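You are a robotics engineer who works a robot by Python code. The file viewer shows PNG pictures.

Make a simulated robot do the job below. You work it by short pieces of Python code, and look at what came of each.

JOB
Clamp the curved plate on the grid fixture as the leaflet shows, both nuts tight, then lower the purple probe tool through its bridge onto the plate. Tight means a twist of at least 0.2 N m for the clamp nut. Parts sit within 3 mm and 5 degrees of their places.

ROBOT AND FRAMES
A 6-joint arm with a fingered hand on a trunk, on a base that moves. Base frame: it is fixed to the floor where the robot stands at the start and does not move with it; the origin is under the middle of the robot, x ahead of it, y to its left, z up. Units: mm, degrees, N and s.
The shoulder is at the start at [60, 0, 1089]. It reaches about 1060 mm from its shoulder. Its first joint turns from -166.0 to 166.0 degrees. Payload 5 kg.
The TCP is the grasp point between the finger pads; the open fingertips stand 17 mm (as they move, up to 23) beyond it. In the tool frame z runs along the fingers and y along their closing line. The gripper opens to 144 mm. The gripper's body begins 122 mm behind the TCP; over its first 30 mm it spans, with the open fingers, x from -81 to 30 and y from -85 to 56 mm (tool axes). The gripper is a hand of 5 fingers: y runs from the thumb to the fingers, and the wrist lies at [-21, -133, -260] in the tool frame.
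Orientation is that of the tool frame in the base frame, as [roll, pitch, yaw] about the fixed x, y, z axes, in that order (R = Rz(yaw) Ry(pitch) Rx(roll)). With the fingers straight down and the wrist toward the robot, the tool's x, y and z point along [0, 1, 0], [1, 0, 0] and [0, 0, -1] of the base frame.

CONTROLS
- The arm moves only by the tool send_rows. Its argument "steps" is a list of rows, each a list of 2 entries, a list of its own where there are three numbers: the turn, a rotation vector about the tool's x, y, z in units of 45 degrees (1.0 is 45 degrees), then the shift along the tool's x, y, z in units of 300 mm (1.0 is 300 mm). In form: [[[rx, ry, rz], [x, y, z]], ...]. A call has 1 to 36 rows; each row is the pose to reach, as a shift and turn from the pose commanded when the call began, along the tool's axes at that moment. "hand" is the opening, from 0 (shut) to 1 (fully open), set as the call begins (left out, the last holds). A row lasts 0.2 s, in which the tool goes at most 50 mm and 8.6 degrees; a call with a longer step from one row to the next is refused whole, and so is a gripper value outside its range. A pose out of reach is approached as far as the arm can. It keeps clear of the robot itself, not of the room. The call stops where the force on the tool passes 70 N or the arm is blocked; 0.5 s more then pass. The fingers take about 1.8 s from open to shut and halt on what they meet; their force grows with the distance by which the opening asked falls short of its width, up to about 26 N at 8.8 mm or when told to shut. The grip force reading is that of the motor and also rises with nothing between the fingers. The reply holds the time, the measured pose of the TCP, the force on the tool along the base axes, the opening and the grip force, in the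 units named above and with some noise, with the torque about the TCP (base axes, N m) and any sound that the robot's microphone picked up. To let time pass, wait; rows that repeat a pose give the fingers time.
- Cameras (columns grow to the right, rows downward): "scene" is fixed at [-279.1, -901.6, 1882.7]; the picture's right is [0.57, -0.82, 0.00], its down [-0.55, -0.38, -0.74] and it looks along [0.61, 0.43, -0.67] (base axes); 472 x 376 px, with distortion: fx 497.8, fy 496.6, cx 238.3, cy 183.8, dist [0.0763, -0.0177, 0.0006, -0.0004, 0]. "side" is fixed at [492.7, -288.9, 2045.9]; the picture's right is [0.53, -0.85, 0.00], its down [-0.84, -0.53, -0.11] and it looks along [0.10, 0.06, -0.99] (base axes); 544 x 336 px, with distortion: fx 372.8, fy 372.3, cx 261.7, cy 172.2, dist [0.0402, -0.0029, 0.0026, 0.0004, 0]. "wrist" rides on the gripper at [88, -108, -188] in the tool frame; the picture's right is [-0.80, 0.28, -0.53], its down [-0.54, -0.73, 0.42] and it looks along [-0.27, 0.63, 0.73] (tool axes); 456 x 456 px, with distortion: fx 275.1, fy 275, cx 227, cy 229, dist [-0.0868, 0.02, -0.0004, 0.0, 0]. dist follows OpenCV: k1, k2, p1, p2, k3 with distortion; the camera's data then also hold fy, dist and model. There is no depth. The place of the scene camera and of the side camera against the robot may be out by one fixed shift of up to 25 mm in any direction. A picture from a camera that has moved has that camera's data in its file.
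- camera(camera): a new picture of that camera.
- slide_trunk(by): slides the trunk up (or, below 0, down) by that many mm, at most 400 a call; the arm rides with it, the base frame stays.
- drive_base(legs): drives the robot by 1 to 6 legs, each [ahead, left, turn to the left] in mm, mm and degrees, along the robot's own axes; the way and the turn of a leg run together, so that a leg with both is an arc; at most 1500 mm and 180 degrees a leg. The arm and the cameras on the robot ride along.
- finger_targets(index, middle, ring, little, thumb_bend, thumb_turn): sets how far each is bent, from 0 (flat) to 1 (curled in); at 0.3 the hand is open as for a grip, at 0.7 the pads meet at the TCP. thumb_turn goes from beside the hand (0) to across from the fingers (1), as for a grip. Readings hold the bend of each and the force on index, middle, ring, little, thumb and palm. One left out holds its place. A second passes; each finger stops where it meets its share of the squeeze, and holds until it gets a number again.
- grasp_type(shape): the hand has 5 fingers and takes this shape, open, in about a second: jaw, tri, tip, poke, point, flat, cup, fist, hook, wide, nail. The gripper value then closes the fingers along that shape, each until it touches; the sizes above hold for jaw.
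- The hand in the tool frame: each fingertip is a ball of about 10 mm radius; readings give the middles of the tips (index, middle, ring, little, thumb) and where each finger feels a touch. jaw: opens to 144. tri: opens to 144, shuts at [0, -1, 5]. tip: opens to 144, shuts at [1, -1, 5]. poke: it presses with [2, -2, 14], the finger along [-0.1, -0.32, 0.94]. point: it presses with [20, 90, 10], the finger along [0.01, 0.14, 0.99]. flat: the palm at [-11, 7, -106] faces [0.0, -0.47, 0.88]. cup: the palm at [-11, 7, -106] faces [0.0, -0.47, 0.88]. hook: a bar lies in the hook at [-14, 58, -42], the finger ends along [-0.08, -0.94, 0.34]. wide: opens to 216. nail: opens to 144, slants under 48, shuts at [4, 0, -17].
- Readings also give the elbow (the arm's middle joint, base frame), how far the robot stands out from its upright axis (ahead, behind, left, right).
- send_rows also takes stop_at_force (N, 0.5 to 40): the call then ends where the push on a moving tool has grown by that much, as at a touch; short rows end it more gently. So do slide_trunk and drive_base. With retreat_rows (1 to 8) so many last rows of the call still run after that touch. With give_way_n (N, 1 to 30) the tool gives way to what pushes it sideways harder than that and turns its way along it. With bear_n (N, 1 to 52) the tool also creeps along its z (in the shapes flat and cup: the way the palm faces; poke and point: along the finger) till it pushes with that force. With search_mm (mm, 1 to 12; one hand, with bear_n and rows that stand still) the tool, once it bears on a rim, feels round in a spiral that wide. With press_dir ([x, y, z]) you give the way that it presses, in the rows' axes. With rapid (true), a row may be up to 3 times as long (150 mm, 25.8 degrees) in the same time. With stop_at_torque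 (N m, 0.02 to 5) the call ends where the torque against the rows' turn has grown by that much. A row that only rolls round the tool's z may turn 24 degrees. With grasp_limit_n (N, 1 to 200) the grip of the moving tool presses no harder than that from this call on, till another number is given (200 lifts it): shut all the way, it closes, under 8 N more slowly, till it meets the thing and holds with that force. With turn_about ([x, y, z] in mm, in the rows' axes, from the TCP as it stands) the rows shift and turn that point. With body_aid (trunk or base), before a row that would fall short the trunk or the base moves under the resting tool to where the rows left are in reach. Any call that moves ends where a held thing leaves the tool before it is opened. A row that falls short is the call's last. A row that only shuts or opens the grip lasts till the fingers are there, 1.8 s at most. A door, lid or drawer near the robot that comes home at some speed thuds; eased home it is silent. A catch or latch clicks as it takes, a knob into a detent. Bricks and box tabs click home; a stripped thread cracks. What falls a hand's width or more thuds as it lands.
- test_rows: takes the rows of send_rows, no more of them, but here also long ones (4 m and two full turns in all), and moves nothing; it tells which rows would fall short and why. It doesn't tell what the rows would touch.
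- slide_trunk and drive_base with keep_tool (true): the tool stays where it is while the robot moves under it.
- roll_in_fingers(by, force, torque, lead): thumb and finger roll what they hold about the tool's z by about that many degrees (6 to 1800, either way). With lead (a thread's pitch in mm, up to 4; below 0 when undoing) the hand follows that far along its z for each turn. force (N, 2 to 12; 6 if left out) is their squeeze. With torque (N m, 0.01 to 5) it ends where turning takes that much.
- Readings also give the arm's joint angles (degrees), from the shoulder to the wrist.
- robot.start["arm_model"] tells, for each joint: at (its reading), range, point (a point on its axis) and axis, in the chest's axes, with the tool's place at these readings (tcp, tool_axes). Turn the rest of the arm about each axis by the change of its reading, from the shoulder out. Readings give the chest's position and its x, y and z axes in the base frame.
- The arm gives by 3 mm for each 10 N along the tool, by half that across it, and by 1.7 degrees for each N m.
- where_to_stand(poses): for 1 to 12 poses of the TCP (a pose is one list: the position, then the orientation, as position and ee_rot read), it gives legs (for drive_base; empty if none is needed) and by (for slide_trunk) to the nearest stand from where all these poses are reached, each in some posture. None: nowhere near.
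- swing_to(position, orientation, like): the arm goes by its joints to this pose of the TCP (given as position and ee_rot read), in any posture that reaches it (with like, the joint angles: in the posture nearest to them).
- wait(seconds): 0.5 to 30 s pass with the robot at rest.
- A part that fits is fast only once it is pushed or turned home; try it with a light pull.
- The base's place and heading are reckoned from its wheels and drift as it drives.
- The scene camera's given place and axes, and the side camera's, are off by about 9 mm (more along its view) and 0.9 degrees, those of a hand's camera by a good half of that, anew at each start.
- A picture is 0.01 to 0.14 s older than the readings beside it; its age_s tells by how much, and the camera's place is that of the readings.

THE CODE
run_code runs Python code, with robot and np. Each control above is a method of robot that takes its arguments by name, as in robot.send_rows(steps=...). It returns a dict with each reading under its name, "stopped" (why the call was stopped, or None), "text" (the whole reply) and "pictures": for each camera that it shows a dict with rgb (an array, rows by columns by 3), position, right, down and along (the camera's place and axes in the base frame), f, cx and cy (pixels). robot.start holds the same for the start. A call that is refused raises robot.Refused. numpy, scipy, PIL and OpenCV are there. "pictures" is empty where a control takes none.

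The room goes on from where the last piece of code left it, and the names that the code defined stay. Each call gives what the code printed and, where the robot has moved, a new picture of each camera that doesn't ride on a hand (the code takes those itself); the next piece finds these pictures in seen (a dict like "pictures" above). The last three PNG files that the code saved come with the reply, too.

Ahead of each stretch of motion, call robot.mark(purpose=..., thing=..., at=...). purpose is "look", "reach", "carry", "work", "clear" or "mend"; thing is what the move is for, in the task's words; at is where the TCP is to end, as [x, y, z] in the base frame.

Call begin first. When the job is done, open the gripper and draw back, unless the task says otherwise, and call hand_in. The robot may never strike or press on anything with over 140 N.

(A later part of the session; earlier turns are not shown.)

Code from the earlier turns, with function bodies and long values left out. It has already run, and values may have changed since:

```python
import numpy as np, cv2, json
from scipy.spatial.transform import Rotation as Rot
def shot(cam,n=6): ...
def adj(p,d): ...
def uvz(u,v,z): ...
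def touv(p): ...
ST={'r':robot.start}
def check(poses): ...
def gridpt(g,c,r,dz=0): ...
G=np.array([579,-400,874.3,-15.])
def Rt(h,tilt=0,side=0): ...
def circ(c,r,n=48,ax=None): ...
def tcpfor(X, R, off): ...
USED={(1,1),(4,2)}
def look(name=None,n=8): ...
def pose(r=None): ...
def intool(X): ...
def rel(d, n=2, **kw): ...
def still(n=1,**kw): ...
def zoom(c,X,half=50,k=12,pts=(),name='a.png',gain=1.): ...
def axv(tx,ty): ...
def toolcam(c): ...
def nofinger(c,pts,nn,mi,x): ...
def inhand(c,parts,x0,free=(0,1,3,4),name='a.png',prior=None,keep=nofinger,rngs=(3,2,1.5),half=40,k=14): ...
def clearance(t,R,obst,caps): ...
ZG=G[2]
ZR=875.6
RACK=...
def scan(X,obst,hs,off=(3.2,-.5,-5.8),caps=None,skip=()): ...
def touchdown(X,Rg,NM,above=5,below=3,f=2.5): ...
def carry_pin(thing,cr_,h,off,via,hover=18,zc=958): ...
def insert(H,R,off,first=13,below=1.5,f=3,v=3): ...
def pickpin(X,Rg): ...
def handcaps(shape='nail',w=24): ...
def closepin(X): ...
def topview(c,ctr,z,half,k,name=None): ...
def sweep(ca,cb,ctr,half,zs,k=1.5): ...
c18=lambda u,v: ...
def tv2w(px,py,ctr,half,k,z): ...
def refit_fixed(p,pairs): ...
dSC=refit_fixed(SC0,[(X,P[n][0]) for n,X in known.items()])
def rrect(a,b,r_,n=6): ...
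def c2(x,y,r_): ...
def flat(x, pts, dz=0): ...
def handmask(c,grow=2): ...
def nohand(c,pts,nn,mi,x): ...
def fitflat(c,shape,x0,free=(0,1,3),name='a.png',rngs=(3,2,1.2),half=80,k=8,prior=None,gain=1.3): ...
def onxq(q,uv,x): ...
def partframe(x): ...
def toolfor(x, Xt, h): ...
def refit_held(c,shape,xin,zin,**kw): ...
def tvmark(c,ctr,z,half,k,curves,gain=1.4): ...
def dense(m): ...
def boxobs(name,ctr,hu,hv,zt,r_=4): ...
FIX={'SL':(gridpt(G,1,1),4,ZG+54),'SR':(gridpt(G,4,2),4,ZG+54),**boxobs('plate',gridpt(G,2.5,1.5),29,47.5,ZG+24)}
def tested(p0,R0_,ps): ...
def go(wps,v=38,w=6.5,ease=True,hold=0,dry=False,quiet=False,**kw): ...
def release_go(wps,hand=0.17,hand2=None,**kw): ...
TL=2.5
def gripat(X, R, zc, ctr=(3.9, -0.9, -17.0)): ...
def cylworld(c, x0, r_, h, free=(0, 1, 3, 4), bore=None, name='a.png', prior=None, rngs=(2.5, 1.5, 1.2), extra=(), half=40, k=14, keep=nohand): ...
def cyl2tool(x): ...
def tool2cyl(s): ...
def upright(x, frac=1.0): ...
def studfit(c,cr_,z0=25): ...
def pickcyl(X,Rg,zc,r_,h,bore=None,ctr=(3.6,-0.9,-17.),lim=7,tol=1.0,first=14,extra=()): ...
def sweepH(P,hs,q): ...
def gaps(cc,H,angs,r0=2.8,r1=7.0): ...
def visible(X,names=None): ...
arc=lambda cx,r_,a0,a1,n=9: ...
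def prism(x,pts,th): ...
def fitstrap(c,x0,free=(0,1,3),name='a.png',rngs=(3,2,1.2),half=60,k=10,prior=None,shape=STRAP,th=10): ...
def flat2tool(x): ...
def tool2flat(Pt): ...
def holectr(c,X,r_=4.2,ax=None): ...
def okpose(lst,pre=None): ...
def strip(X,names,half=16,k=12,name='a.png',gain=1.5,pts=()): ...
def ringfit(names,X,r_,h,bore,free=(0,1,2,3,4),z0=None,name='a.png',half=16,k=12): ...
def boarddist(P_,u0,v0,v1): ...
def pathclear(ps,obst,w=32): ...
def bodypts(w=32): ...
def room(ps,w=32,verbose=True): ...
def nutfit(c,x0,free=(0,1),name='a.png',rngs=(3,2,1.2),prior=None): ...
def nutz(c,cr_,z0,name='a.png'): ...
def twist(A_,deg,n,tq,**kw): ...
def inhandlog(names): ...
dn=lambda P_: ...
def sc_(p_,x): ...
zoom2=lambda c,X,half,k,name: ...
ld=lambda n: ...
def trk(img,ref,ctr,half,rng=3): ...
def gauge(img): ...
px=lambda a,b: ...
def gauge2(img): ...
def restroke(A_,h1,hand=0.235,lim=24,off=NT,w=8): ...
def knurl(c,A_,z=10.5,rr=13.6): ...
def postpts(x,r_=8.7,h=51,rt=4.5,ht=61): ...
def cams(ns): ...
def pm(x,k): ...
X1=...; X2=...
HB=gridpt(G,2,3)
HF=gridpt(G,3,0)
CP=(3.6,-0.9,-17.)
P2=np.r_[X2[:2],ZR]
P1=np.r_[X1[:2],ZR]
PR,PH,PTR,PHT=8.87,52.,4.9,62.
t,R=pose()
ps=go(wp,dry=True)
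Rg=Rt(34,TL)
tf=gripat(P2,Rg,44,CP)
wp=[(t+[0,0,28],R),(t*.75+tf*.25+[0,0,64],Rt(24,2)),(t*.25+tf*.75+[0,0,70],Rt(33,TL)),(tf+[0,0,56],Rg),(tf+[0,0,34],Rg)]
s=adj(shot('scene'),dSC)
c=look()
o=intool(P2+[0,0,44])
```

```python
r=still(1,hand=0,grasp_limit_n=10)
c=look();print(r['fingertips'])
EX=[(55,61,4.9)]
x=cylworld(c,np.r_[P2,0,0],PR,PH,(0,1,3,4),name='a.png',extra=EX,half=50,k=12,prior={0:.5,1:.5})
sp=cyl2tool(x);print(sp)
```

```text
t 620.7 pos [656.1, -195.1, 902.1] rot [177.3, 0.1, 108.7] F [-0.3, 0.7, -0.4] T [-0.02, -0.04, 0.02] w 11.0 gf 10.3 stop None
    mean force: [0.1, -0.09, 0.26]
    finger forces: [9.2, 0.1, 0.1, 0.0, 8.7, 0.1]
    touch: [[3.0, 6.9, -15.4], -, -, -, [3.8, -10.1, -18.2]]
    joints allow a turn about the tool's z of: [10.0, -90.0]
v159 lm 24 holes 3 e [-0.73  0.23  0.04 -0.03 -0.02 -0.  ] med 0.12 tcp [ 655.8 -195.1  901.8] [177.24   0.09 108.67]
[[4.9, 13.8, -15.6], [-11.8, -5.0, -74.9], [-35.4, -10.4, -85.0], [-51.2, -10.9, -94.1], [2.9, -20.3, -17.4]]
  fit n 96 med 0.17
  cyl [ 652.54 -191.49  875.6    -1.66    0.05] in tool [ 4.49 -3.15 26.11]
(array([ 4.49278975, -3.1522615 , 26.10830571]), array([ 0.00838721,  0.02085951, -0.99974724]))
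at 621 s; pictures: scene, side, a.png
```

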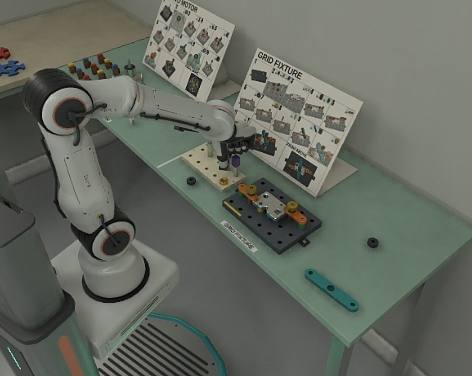

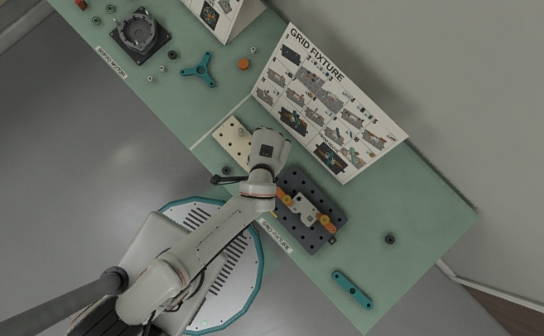

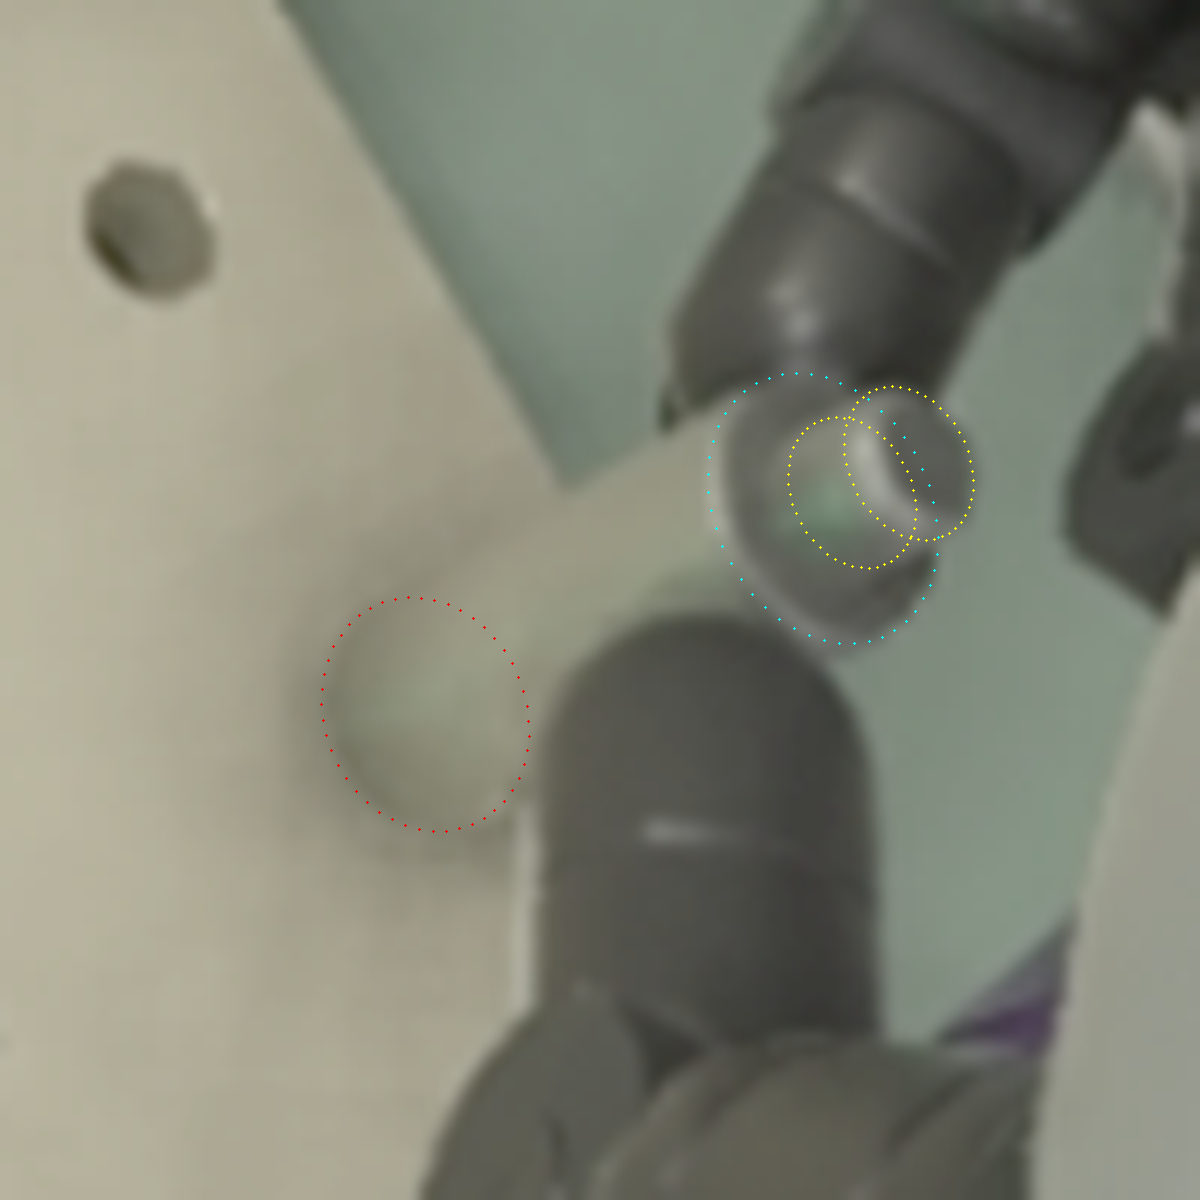

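```python
def dense(ps,n=4):
    out=[];al=[pose()]+list(ps)
    for (a,Ra),(b,Rb) in zip(al[:-1],al[1:]):
        for k in range(1,n+1): out.append((a+(b-a)*k/n,Rot.from_rotvec(Rot.from_matrix(Rb@Ra.T).as_rotvec()*k/n).as_matrix()@Ra))
    return out
def pclear(ps,obst,w,held=()):
    best={}
    for t_,R_ in dense(ps):
        for k_,v_ in clearance(t_,R_,obst,handcaps('nail',w)+list(held)).items(): best[k_]=min(best.get(k_,1e9),v_)
    print([(k_,best[k_]) for k_ in sorted(best,key=best.get)[:5]])
RK={k:v for k,v in RACK.items() if k!='post2'}
t,R=pose();Rp=Rt(30,TL);off=np.array([4.2,-3.6,26.5]);tp=tcpfor(HB,Rp,off)
a=touv(t);b=touv(tp)
wp=[(t+[0,0,20],R,6),(uvz(a[0]+14,a[1]-2,t[2]+56),R,22),(uvz(b[0],a[1]-50,t[2]+78),Rt(32,TL)),(uvz(b[0],b[1]+35,t[2]+72),Rp),(tp+[0,0,42],Rp,20),(tp+[0,0,22],Rp,12)]
ps=go(wp,v=32,dry=True);pclear(ps,{**FIX,**RK},14,[((4,-2,-30),(4.2,-4,34),9)]);room(ps,14)
robot.mark(purpose='carry',thing='first steel post',at=list(map(float,tp)))
r=go(wp,v=32,quiet=True)
c=look();print(r['fingertips'])
x=tool2cyl(sp)
x=cylworld(c,x,PR,PH,(0,1,3,4),name='a.png',extra=EX,half=55,k=12)
zoom(c,x[:3]+[0,0,10],55,12,postpts(x,PR,PH,PTR,PHT)+[circ(HB,5.4),circ(x[:3]-12*axv(*x[3:5]),4.8)],'b.png',1.6)
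```

```text
rows 16 ikerr 0.0 maxdq 5 minJ2 -11.0 minJ6 34.0 maxJ4 134.0 qend [  43.    1.    0.  119.   33.   55. -102.]
[('probe', 8.5), ('plate75', 21.8), ('plate74', 22.0), ('plate76', 22.0), ('plate77', 22.6)]
leaf1 73.0 row 15 -16.0 leaf2 328.0 row 0 -16.0 wall 266.9 -17.0
t 624.3 pos [639.5, -400.2, 927.9] rot [177.5, -0.1, 105.1] F [-1.5, 0.2, -1.2] T [-0.02, 0.03, -0.02] w 10.5 gf 10.1 stop None
    finger forces: [8.9, 0.0, 0.1, 0.1, 8.8, 0.1]
    touch: [[4.7, 8.0, -15.4], -, -, -, [4.2, -10.6, -17.3]]
    joints allow a turn about the tool's z of: [30.0, -70.0]
v160 lm 73 holes 6 e [ 0.51  0.04  0.24  0.02 -0.01  0.07] med 0.13 tcp [ 639.9 -400.6  927.8] [177.54  -0.14 105.16]
[[5.4, 14.0, -14.9], [-11.4, -2.9, -83.8], [-36.3, -6.4, -93.3], [-52.6, -7.5, -100.5], [2.9, -20.3, -17.4]]
  fit n 95 med 0.16
  cyl [ 636.19 -397.23  901.63   -1.      0.86] in tool [ 4.15 -3.8  26.08]
at 624 s; pictures: scene, side, a.png, b.png
```

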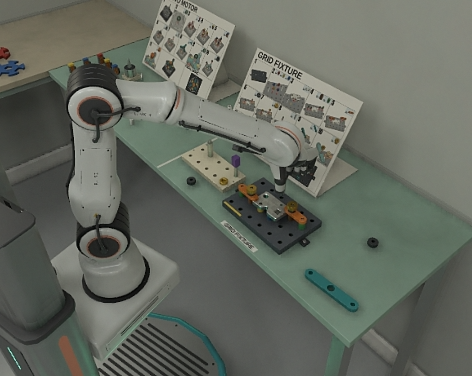

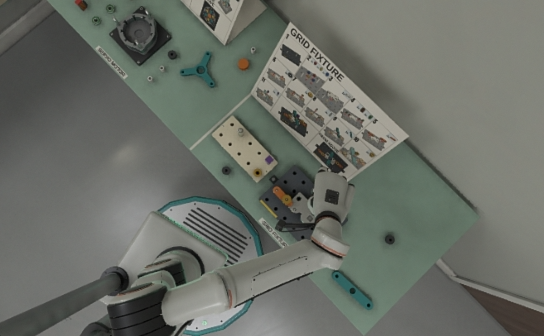

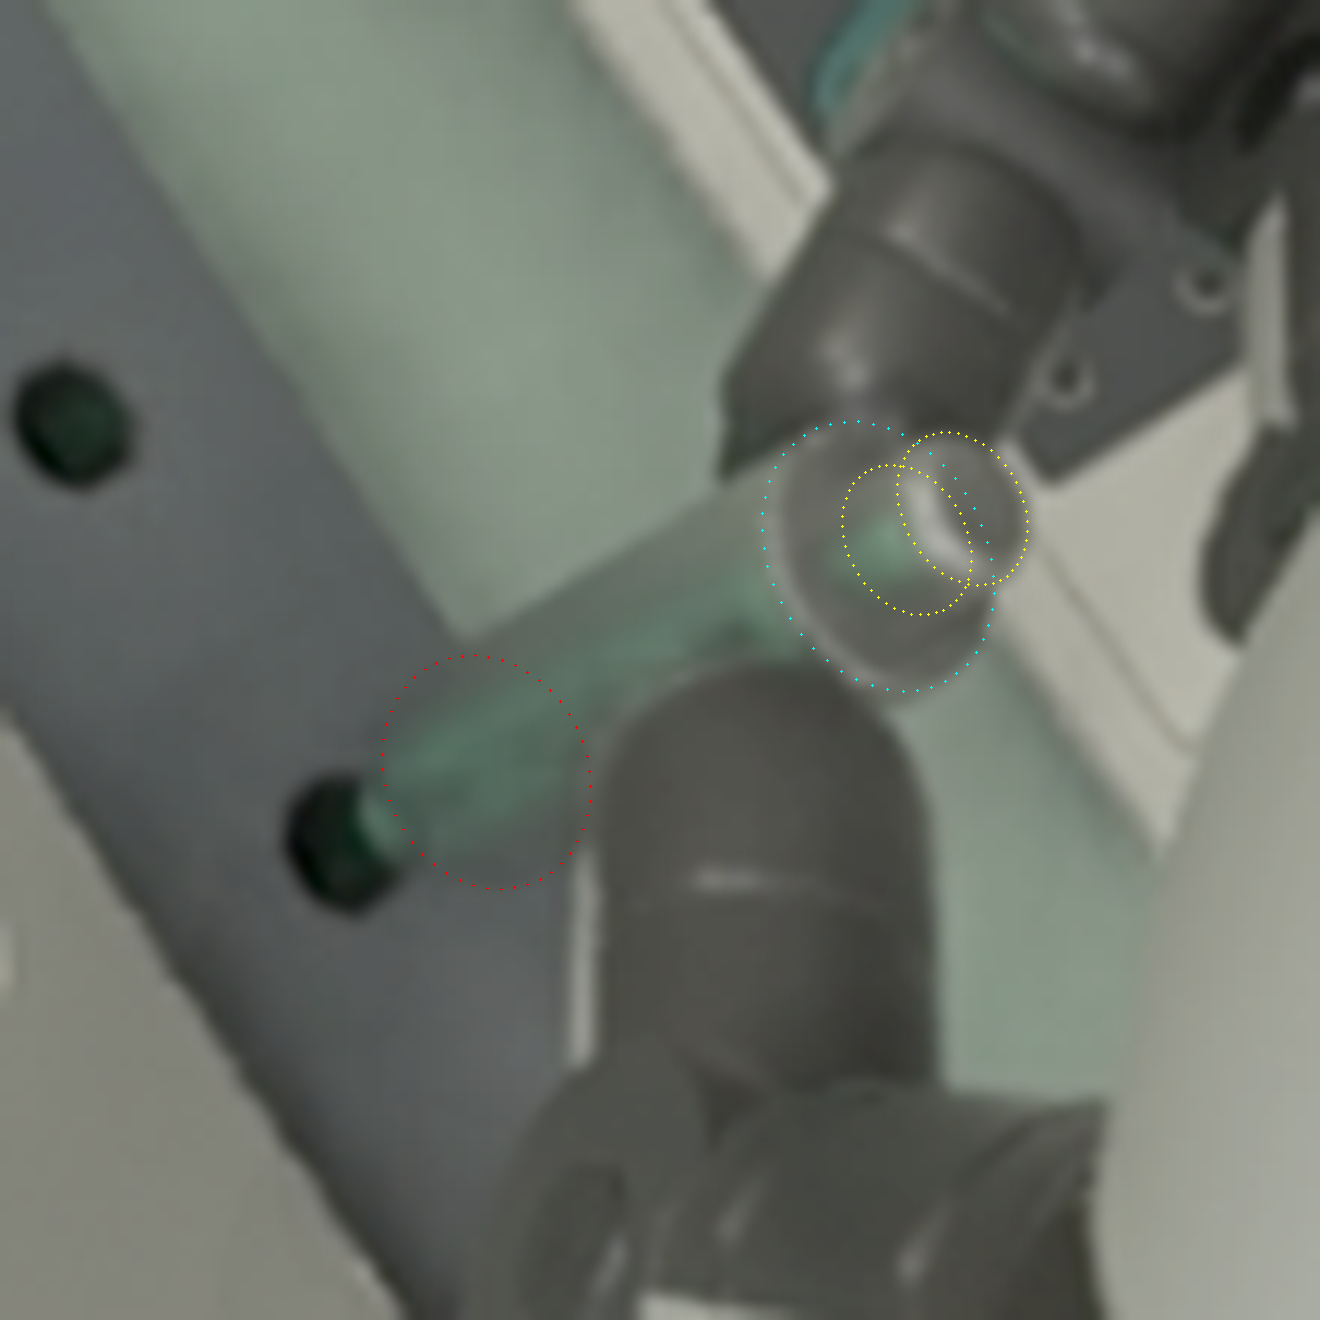

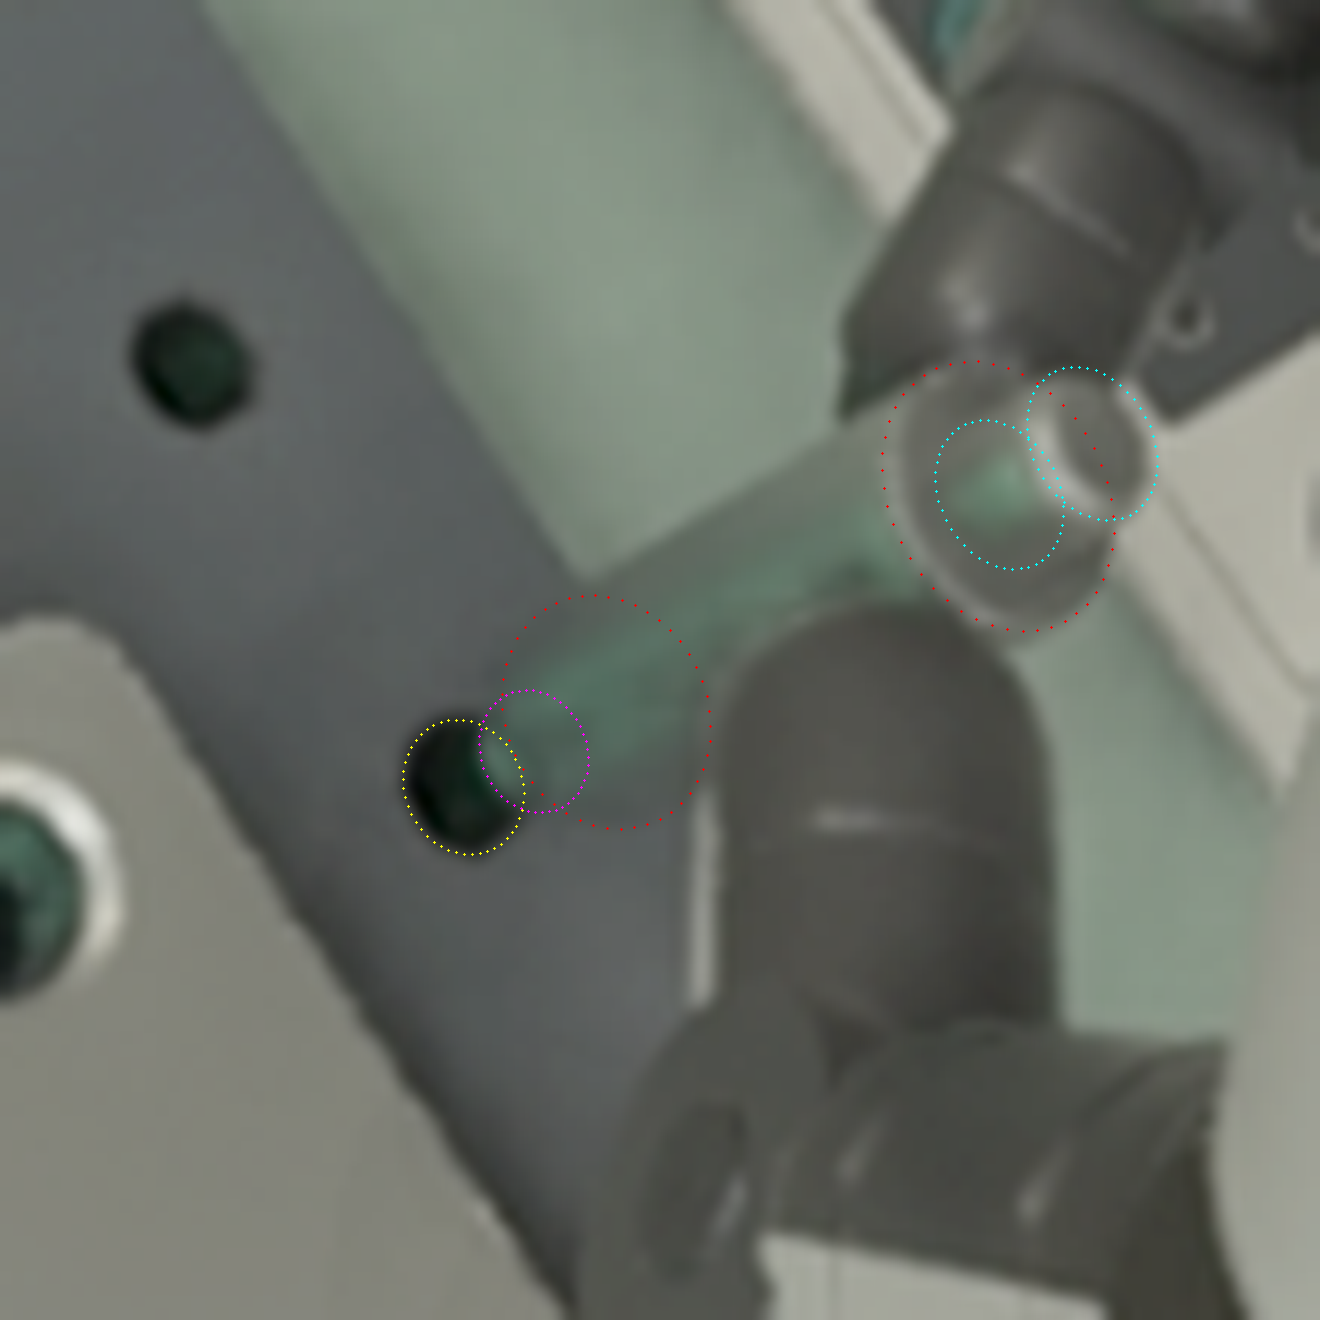

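```python
sp2=cyl2tool(x);print(sp2,'top',(sp[0]+52*sp[1]).round(2),(sp2[0]+52*sp2[1]).round(2))
Ru=upright(x,.8);peg=sp2[0]-12*sp2[1];print(HB,(x[:3]-12*axv(*x[3:5])).round(2))
tf=tcpfor(HB-[0,0,11.6],Ru,peg)
r=go([(tf+[0,0,15],Ru),(tf+[0,0,-1.5],Ru)],v=3,ease=False,stop_at_force=3.5,quiet=True)
c=look();x=tool2cyl(sp2);print('body bottom over grid',(x[2]-ZG).round(2),r['fingertips'])
x=cylworld(c,x,PR,PH,(0,1,3,4),name=None,extra=EX)
zoom(c,x[:3]+[0,0,20],55,12,postpts(x,PR,PH,PTR,PHT)+[circ(HB,5.4)],'b.png',1.6)
```

```text
(array([ 4.1535935 , -3.80104323, 26.07964471]), array([ 0.02155092,  0.02991104, -0.99932021])) top [  4.93  -2.07 -25.88] [  5.27  -2.25 -25.89]
[ 635.64201822 -396.9805525   879.44232463] [ 636.4  -397.41  889.63]
t 626.2 pos [639.1, -401.1, 905.2] rot [178.4, -1.2, 105.1] F [0.0, 0.5, 2.2] T [0.02, -0.04, -0.01] w 10.3 gf 9.9 stop None
    finger forces: [9.5, 0.0, 0.0, 0.1, 9.5, 0.0]
    touch: [[3.1, 7.4, -16.0], -, -, -, [3.8, -11.2, -18.2]]
    joints allow a turn about the tool's z of: [30.0, -70.0]
v161 lm 64 holes 6 e [-0.14  0.33  0.78  0.02 -0.05  0.06] med 0.19 tcp [ 639.5 -400.9  906.3] [178.27  -1.11 105.18]
body bottom over grid 0.29 [[5.4, 14.0, -14.9], [-11.4, -2.9, -83.8], [-36.3, -6.4, -93.3], [-52.6, -7.5, -100.5], [2.9, -20.3, -17.4]]
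  fit n 103 med 0.21
  cyl [ 636.15 -397.29  880.18   -0.85    0.29] in tool [ 3.83 -3.12 26.09]
at 626 s; pictures: scene, side, b.png
```

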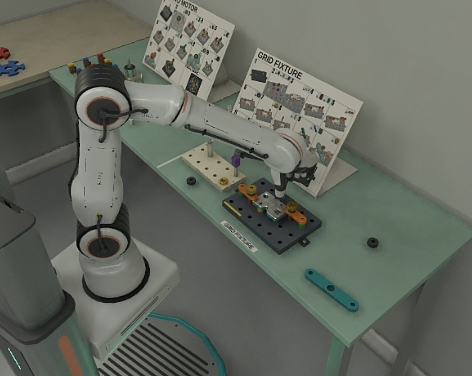

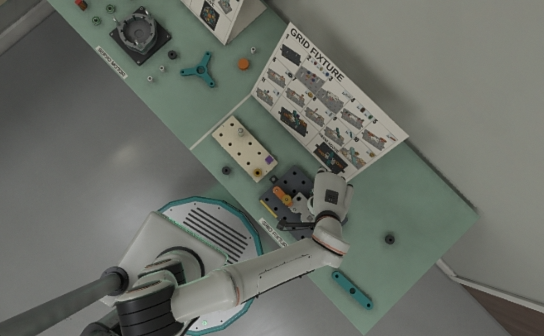

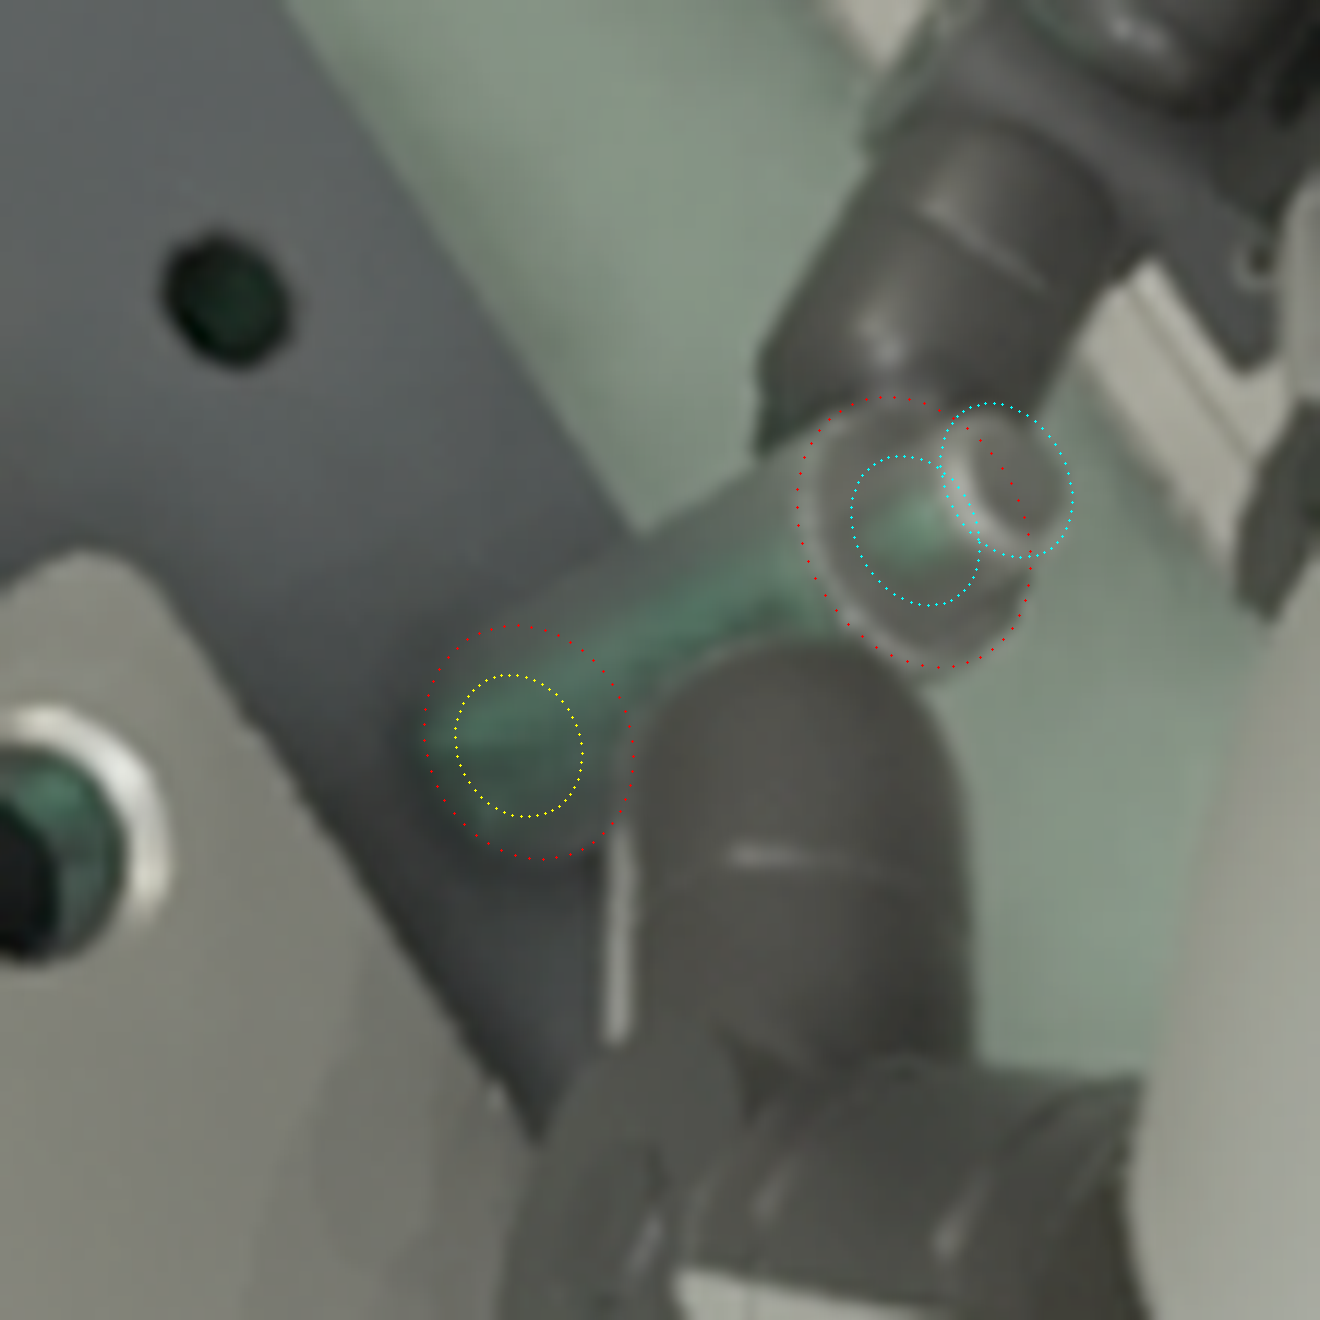

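```python
FIX['pB']=(HB,9,ZG+62);RACK.pop('post2');USED.add((2,3))
for nm,X in (('post1',P1),('front',HF)):
    for h in (20,30,40,50,60,70,80):
        R_=Rt(h,TL);o=[]
        for dz in (0,80):
            w_,dq,Q=check([(gripat(X,R_,44+dz,CP),R_)]*3);o.append((round(w_,1),Q[-1].round().astype(int).tolist()))
        print(nm,h,o)
```

```text
post1 20 [(np.float64(0.0), [-4, -10, 0, 134, -2, 18, -7]), (np.float64(0.0), [-4, -15, 0, 127, -7, 33, -10])]
post1 30 [(np.float64(0.0), [0, -8, 0, 133, 24, 22, -46]), (np.float64(0.0), [0, -14, 0, 126, 10, 36, -37])]
post1 40 [(np.float64(0.0), [3, -6, 0, 131, 36, 30, -71]), (np.float64(0.0), [3, -12, 0, 124, 20, 42, -60])]
post1 50 [(np.float64(0.0), [6, -3, 0, 128, 39, 39, -88]), (np.float64(0.0), [6, -9, 0, 121, 25, 50, -77])]
post1 60 [(np.float64(0.0), [8, 0, 0, 124, 38, 48, -101]), (np.float64(0.0), [8, -5, 0, 118, 26, 58, -92])]
post1 70 [(np.float64(0.0), [10, 4, 0, 120, 34, 57, -111]), (np.float64(0.0), [10, -2, 0, 114, 25, 67, -104])]
post1 80 [(np.float64(0.0), [10, 7, 0, 116, 30, 66, -121]), (np.float64(0.0), [10, 2, 0, 110, 22, 75, -115])]
front 20 [(np.float64(0.0), [57, -13, 0, 137, 35, 56, -109]), (np.float64(0.0), [57, -19, 0, 129, 24, 66, -101])]
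front 30 [(np.float64(0.0), [58, -9, 0, 133, 31, 64, -119]), (np.float64(0.0), [58, -14, 0, 126, 22, 74, -112])]
front 40 [(np.float64(0.0), [58, -5, 0, 129, 27, 71, -129]), (np.float64(0.0), [58, -10, 0, 122, 19, 82, -123])]
front 50 [(np.float64(0.0), [58, -1, 0, 125, 22, 78, -137]), (np.float64(0.0), [58, -6, 0, 118, 15, 89, -133])]
front 60 [(np.float64(0.0), [57, 3, 0, 120, 16, 85, -145]), (np.float64(0.0), [57, -2, 0, 114, 10, 96, -142])]
front 70 [(np.float64(0.0), [55, 6, 0, 116, 11, 91, -153]), (np.float64(0.0), [55, 1, 0, 110, 4, 103, -151])]
front 80 [(np.float64(0.0), [53, 9, 0, 113, 5, 98, -161]), (np.float64(0.0), [53, 5, 0, 106, -2, 110, -160])]
at 626 s; pictures: none, as the robot has not moved
```

```python
Rg=Rt(48,TL);CP2=(4.0,-1.6,-17.);tf=gripat(P1,Rg,44,CP2);t,R=pose()
wp=[(t+[0,0,36],R,24),(t*.8+tf*.2+[0,0,68],Rt(34,TL)),(t*.2+tf*.8+[0,0,68],Rt(45,TL)),(tf+[0,0,52],Rg),(tf+[0,0,34],Rg,20)]
ps=go(wp,dry=True);pclear(ps[1:],{**FIX,**RACK},29);room(ps,29)
ST['thing']='first steel post';ST['next']='second steel post'
r=release_go(wp,hand=0.205)
c=look();print(intool(P1+[0,0,44]).round(2))
zoom(c,P1+[0,0,36],60,10,postpts(P1,PR,PH,PTR,PHT),'a.png',1.3)
s=adj(shot('scene'),dSC);zoom2(s,gridpt(G,2.5,1.5,20),50,12,'b.png')
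```

```text
rows 12 ikerr 0.0 maxdq 6 minJ2 -9.0 minJ6 42.0 maxJ4 126.0 qend [  6.  -6.   0. 126.  32.  42. -79.]
[('pB', 4.4), ('post1', 11.5), ('plate71', 17.6), ('plate72', 17.7), ('plate70', 17.8)]
leaf1 60.0 row 0 -16.0 leaf2 255.0 row 11 -16.0 wall 268.8 -17.0
rows 12 ikerr 0.0 maxdq 6 minJ2 -9.0 minJ6 42.0 maxJ4 126.0 qend [  6.  -6.   0. 126.  32.  42. -79.]
t 627.9 pos [638.5, -399.9, 905.0] rot [178.4, -1.3, 105.1] F [-1.1, 0.1, -0.2] T [-0.01, -0.02, -0.01] w 30.1 gf 0.0 stop None
    mean force: [0.0, 0.18, 0.47]
    finger forces: [0.0, 0.0, 0.2, 0.1, 0.0, 0.0]
    joints allow a turn about the tool's z of: [30.0, -70.0]
t 631.0 pos [678.4, -112.0, 935.0] rot [177.2, 0.4, 123.0] F [-0.1, 0.1, 0.3] T [0.05, -0.03, 0.02] w 30.0 gf 0.0 stop None
    finger forces: [0.1, 0.0, 0.0, 0.0, 0.0, 0.1]
    joints allow a turn about the tool's z of: [10.0, -90.0]
v162 lm 0 holes 0 e [0. 0. 0. 0. 0. 0.] med 0 tcp [ 679.2 -112.5  934.3] [177.22   0.33 122.95]
[ 4.64 -3.63 14.5 ]
at 631 s; pictures: scene, side, a.png, b.png
```

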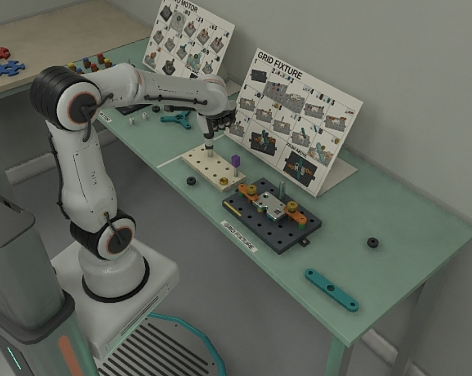

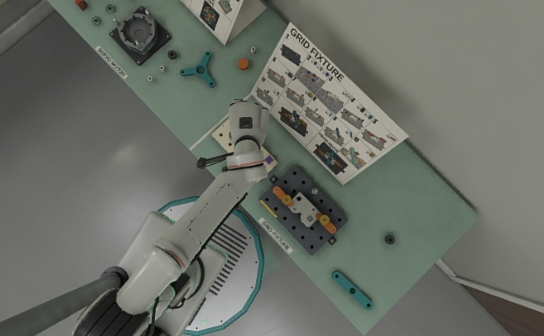

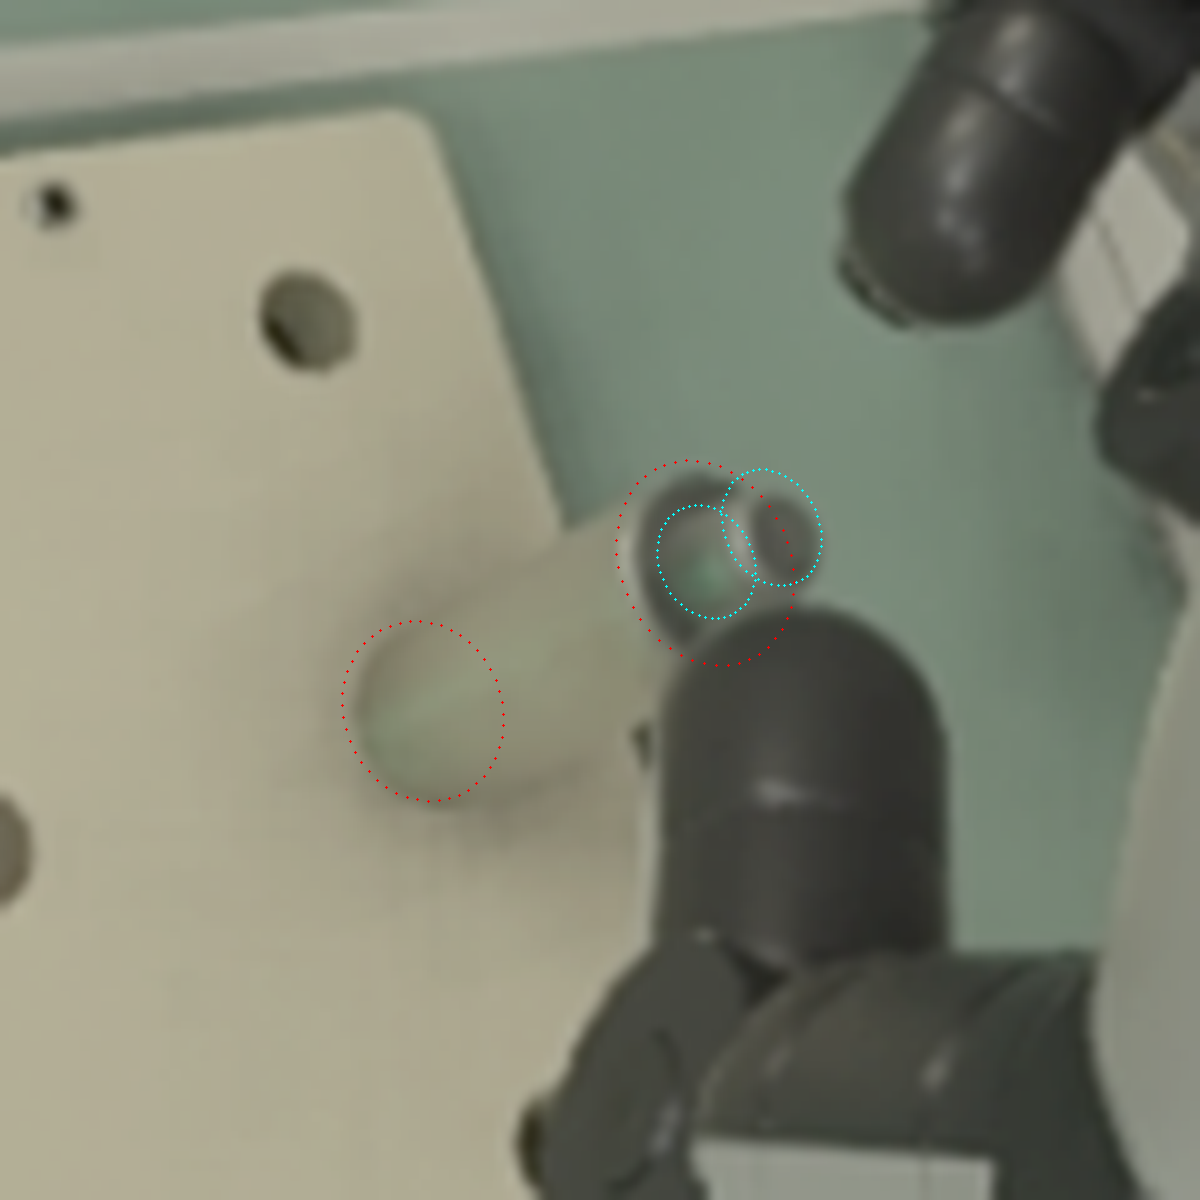

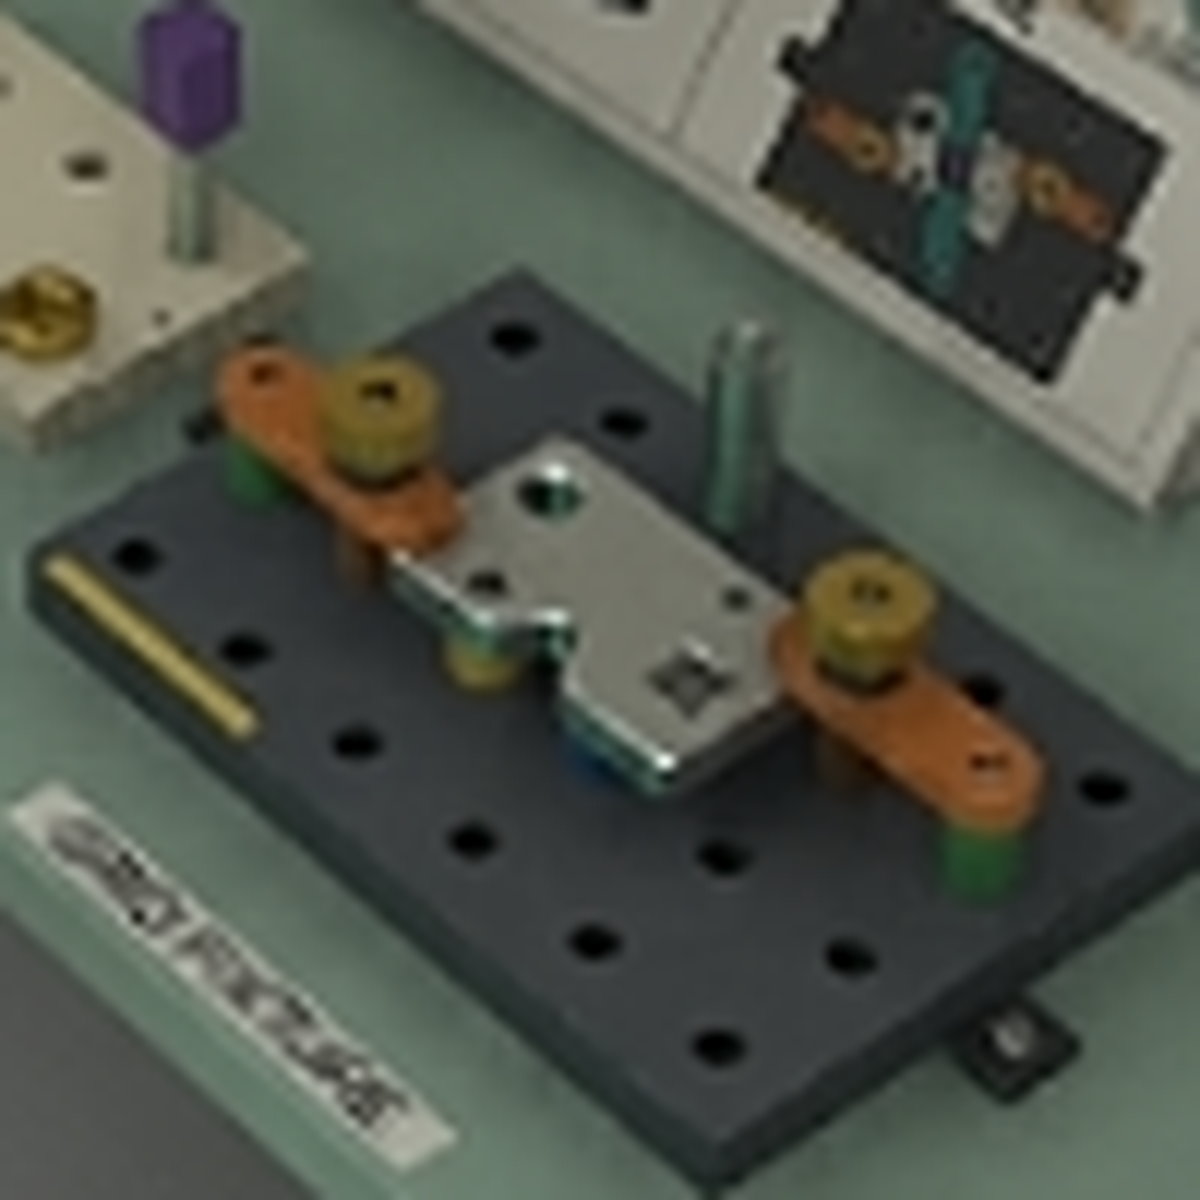

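```python
x=cylworld(c,np.r_[P1,0,0],PR,PH,(0,1),name=None,extra=EX)
P1l=x[:3].copy();tf=gripat(P1l,Rg,44,CP2)
r=go([(tf+[0,0,22],Rg,6),(tf,Rg,4.5)],ease=False,stop_at_force=2.5,quiet=True)
c=look();x=cylworld(c,np.r_[P1l,0,0],PR,PH,(0,1),name='b.png',extra=EX,half=50,k=12);o=intool(x[:3]+[0,0,44]);print(o.round(2))
assert r['stopped'] is None
t,R=pose();d=o-np.array(CP2);d[2]=0
if np.abs(d).max()>1.1: r=rel(R@d,2,hand=0,grasp_limit_n=10)
r=still(1,hand=0,grasp_limit_n=10)
c=look();print(r['fingertips'])
x=cylworld(c,x,PR,PH,(0,1,3,4),name='a.png',extra=EX,half=50,k=12,prior={0:.7,1:.7})
sp=cyl2tool(x);print(sp)
```

```text
fit n 124 med 0.36
  cyl [ 674.36 -111.38  875.6     0.      0.  ] in tool [ 3.9  -6.35 58.43]
t 632.8 pos [677.2, -113.9, 903.5] rot [177.8, -0.2, 122.9] F [-0.4, 0.3, -0.5] T [0.01, -0.01, 0.06] w 30.0 gf 0.1 stop None
    finger forces: [0.1, 0.0, 0.0, 0.0, 0.0, 0.1]
    joints allow a turn about the tool's z of: [10.0, -90.0]
v163 lm 0 holes 0 e [0. 0. 0. 0. 0. 0.] med 0 tcp [ 678.2 -113.7  903.1] [177.82  -0.16 122.94]
  fit n 146 med 0.35
  cyl [ 674.6  -110.96  875.6     0.      0.  ] in tool [ 4.17 -2.59 27.48]
[  4.29  -0.92 -16.49]
t 634.3 pos [679.3, -112.7, 903.3] rot [177.8, -0.2, 122.9] F [-0.6, -0.1, 0.6] T [0.02, 0.02, 0.03] w 13.0 gf 10.0 stop None
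    mean force: [0.07, 0.14, 0.34]
    finger forces: [7.7, 0.0, 0.0, 0.0, 7.6, 0.0]
    touch: [[4.1, 8.0, -17.7], -, -, -, [4.8, -10.1, -17.5]]
    joints allow a turn about the tool's z of: [10.0, -90.0]
v164 lm 0 holes 0 e [0. 0. 0. 0. 0. 0.] med 0 tcp [ 678.9 -113.   903. ] [177.82  -0.18 122.93]
[[3.9, 15.1, -15.5], [-12.5, -6.1, -74.8], [-35.0, -9.9, -85.8], [-50.3, -9.8, -94.5], [2.4, -18.8, -18.0]]
  fit n 99 med 0.19
  cyl [ 675.66 -110.71  875.6     0.45    0.51] in tool [ 3.58 -2.52 27.37]
(array([ 3.58173786, -2.52130967, 27.37374905]), array([ 0.00623661,  0.04948992, -0.99875515]))
at 634 s; pictures: scene, side, b.png, a.png
```

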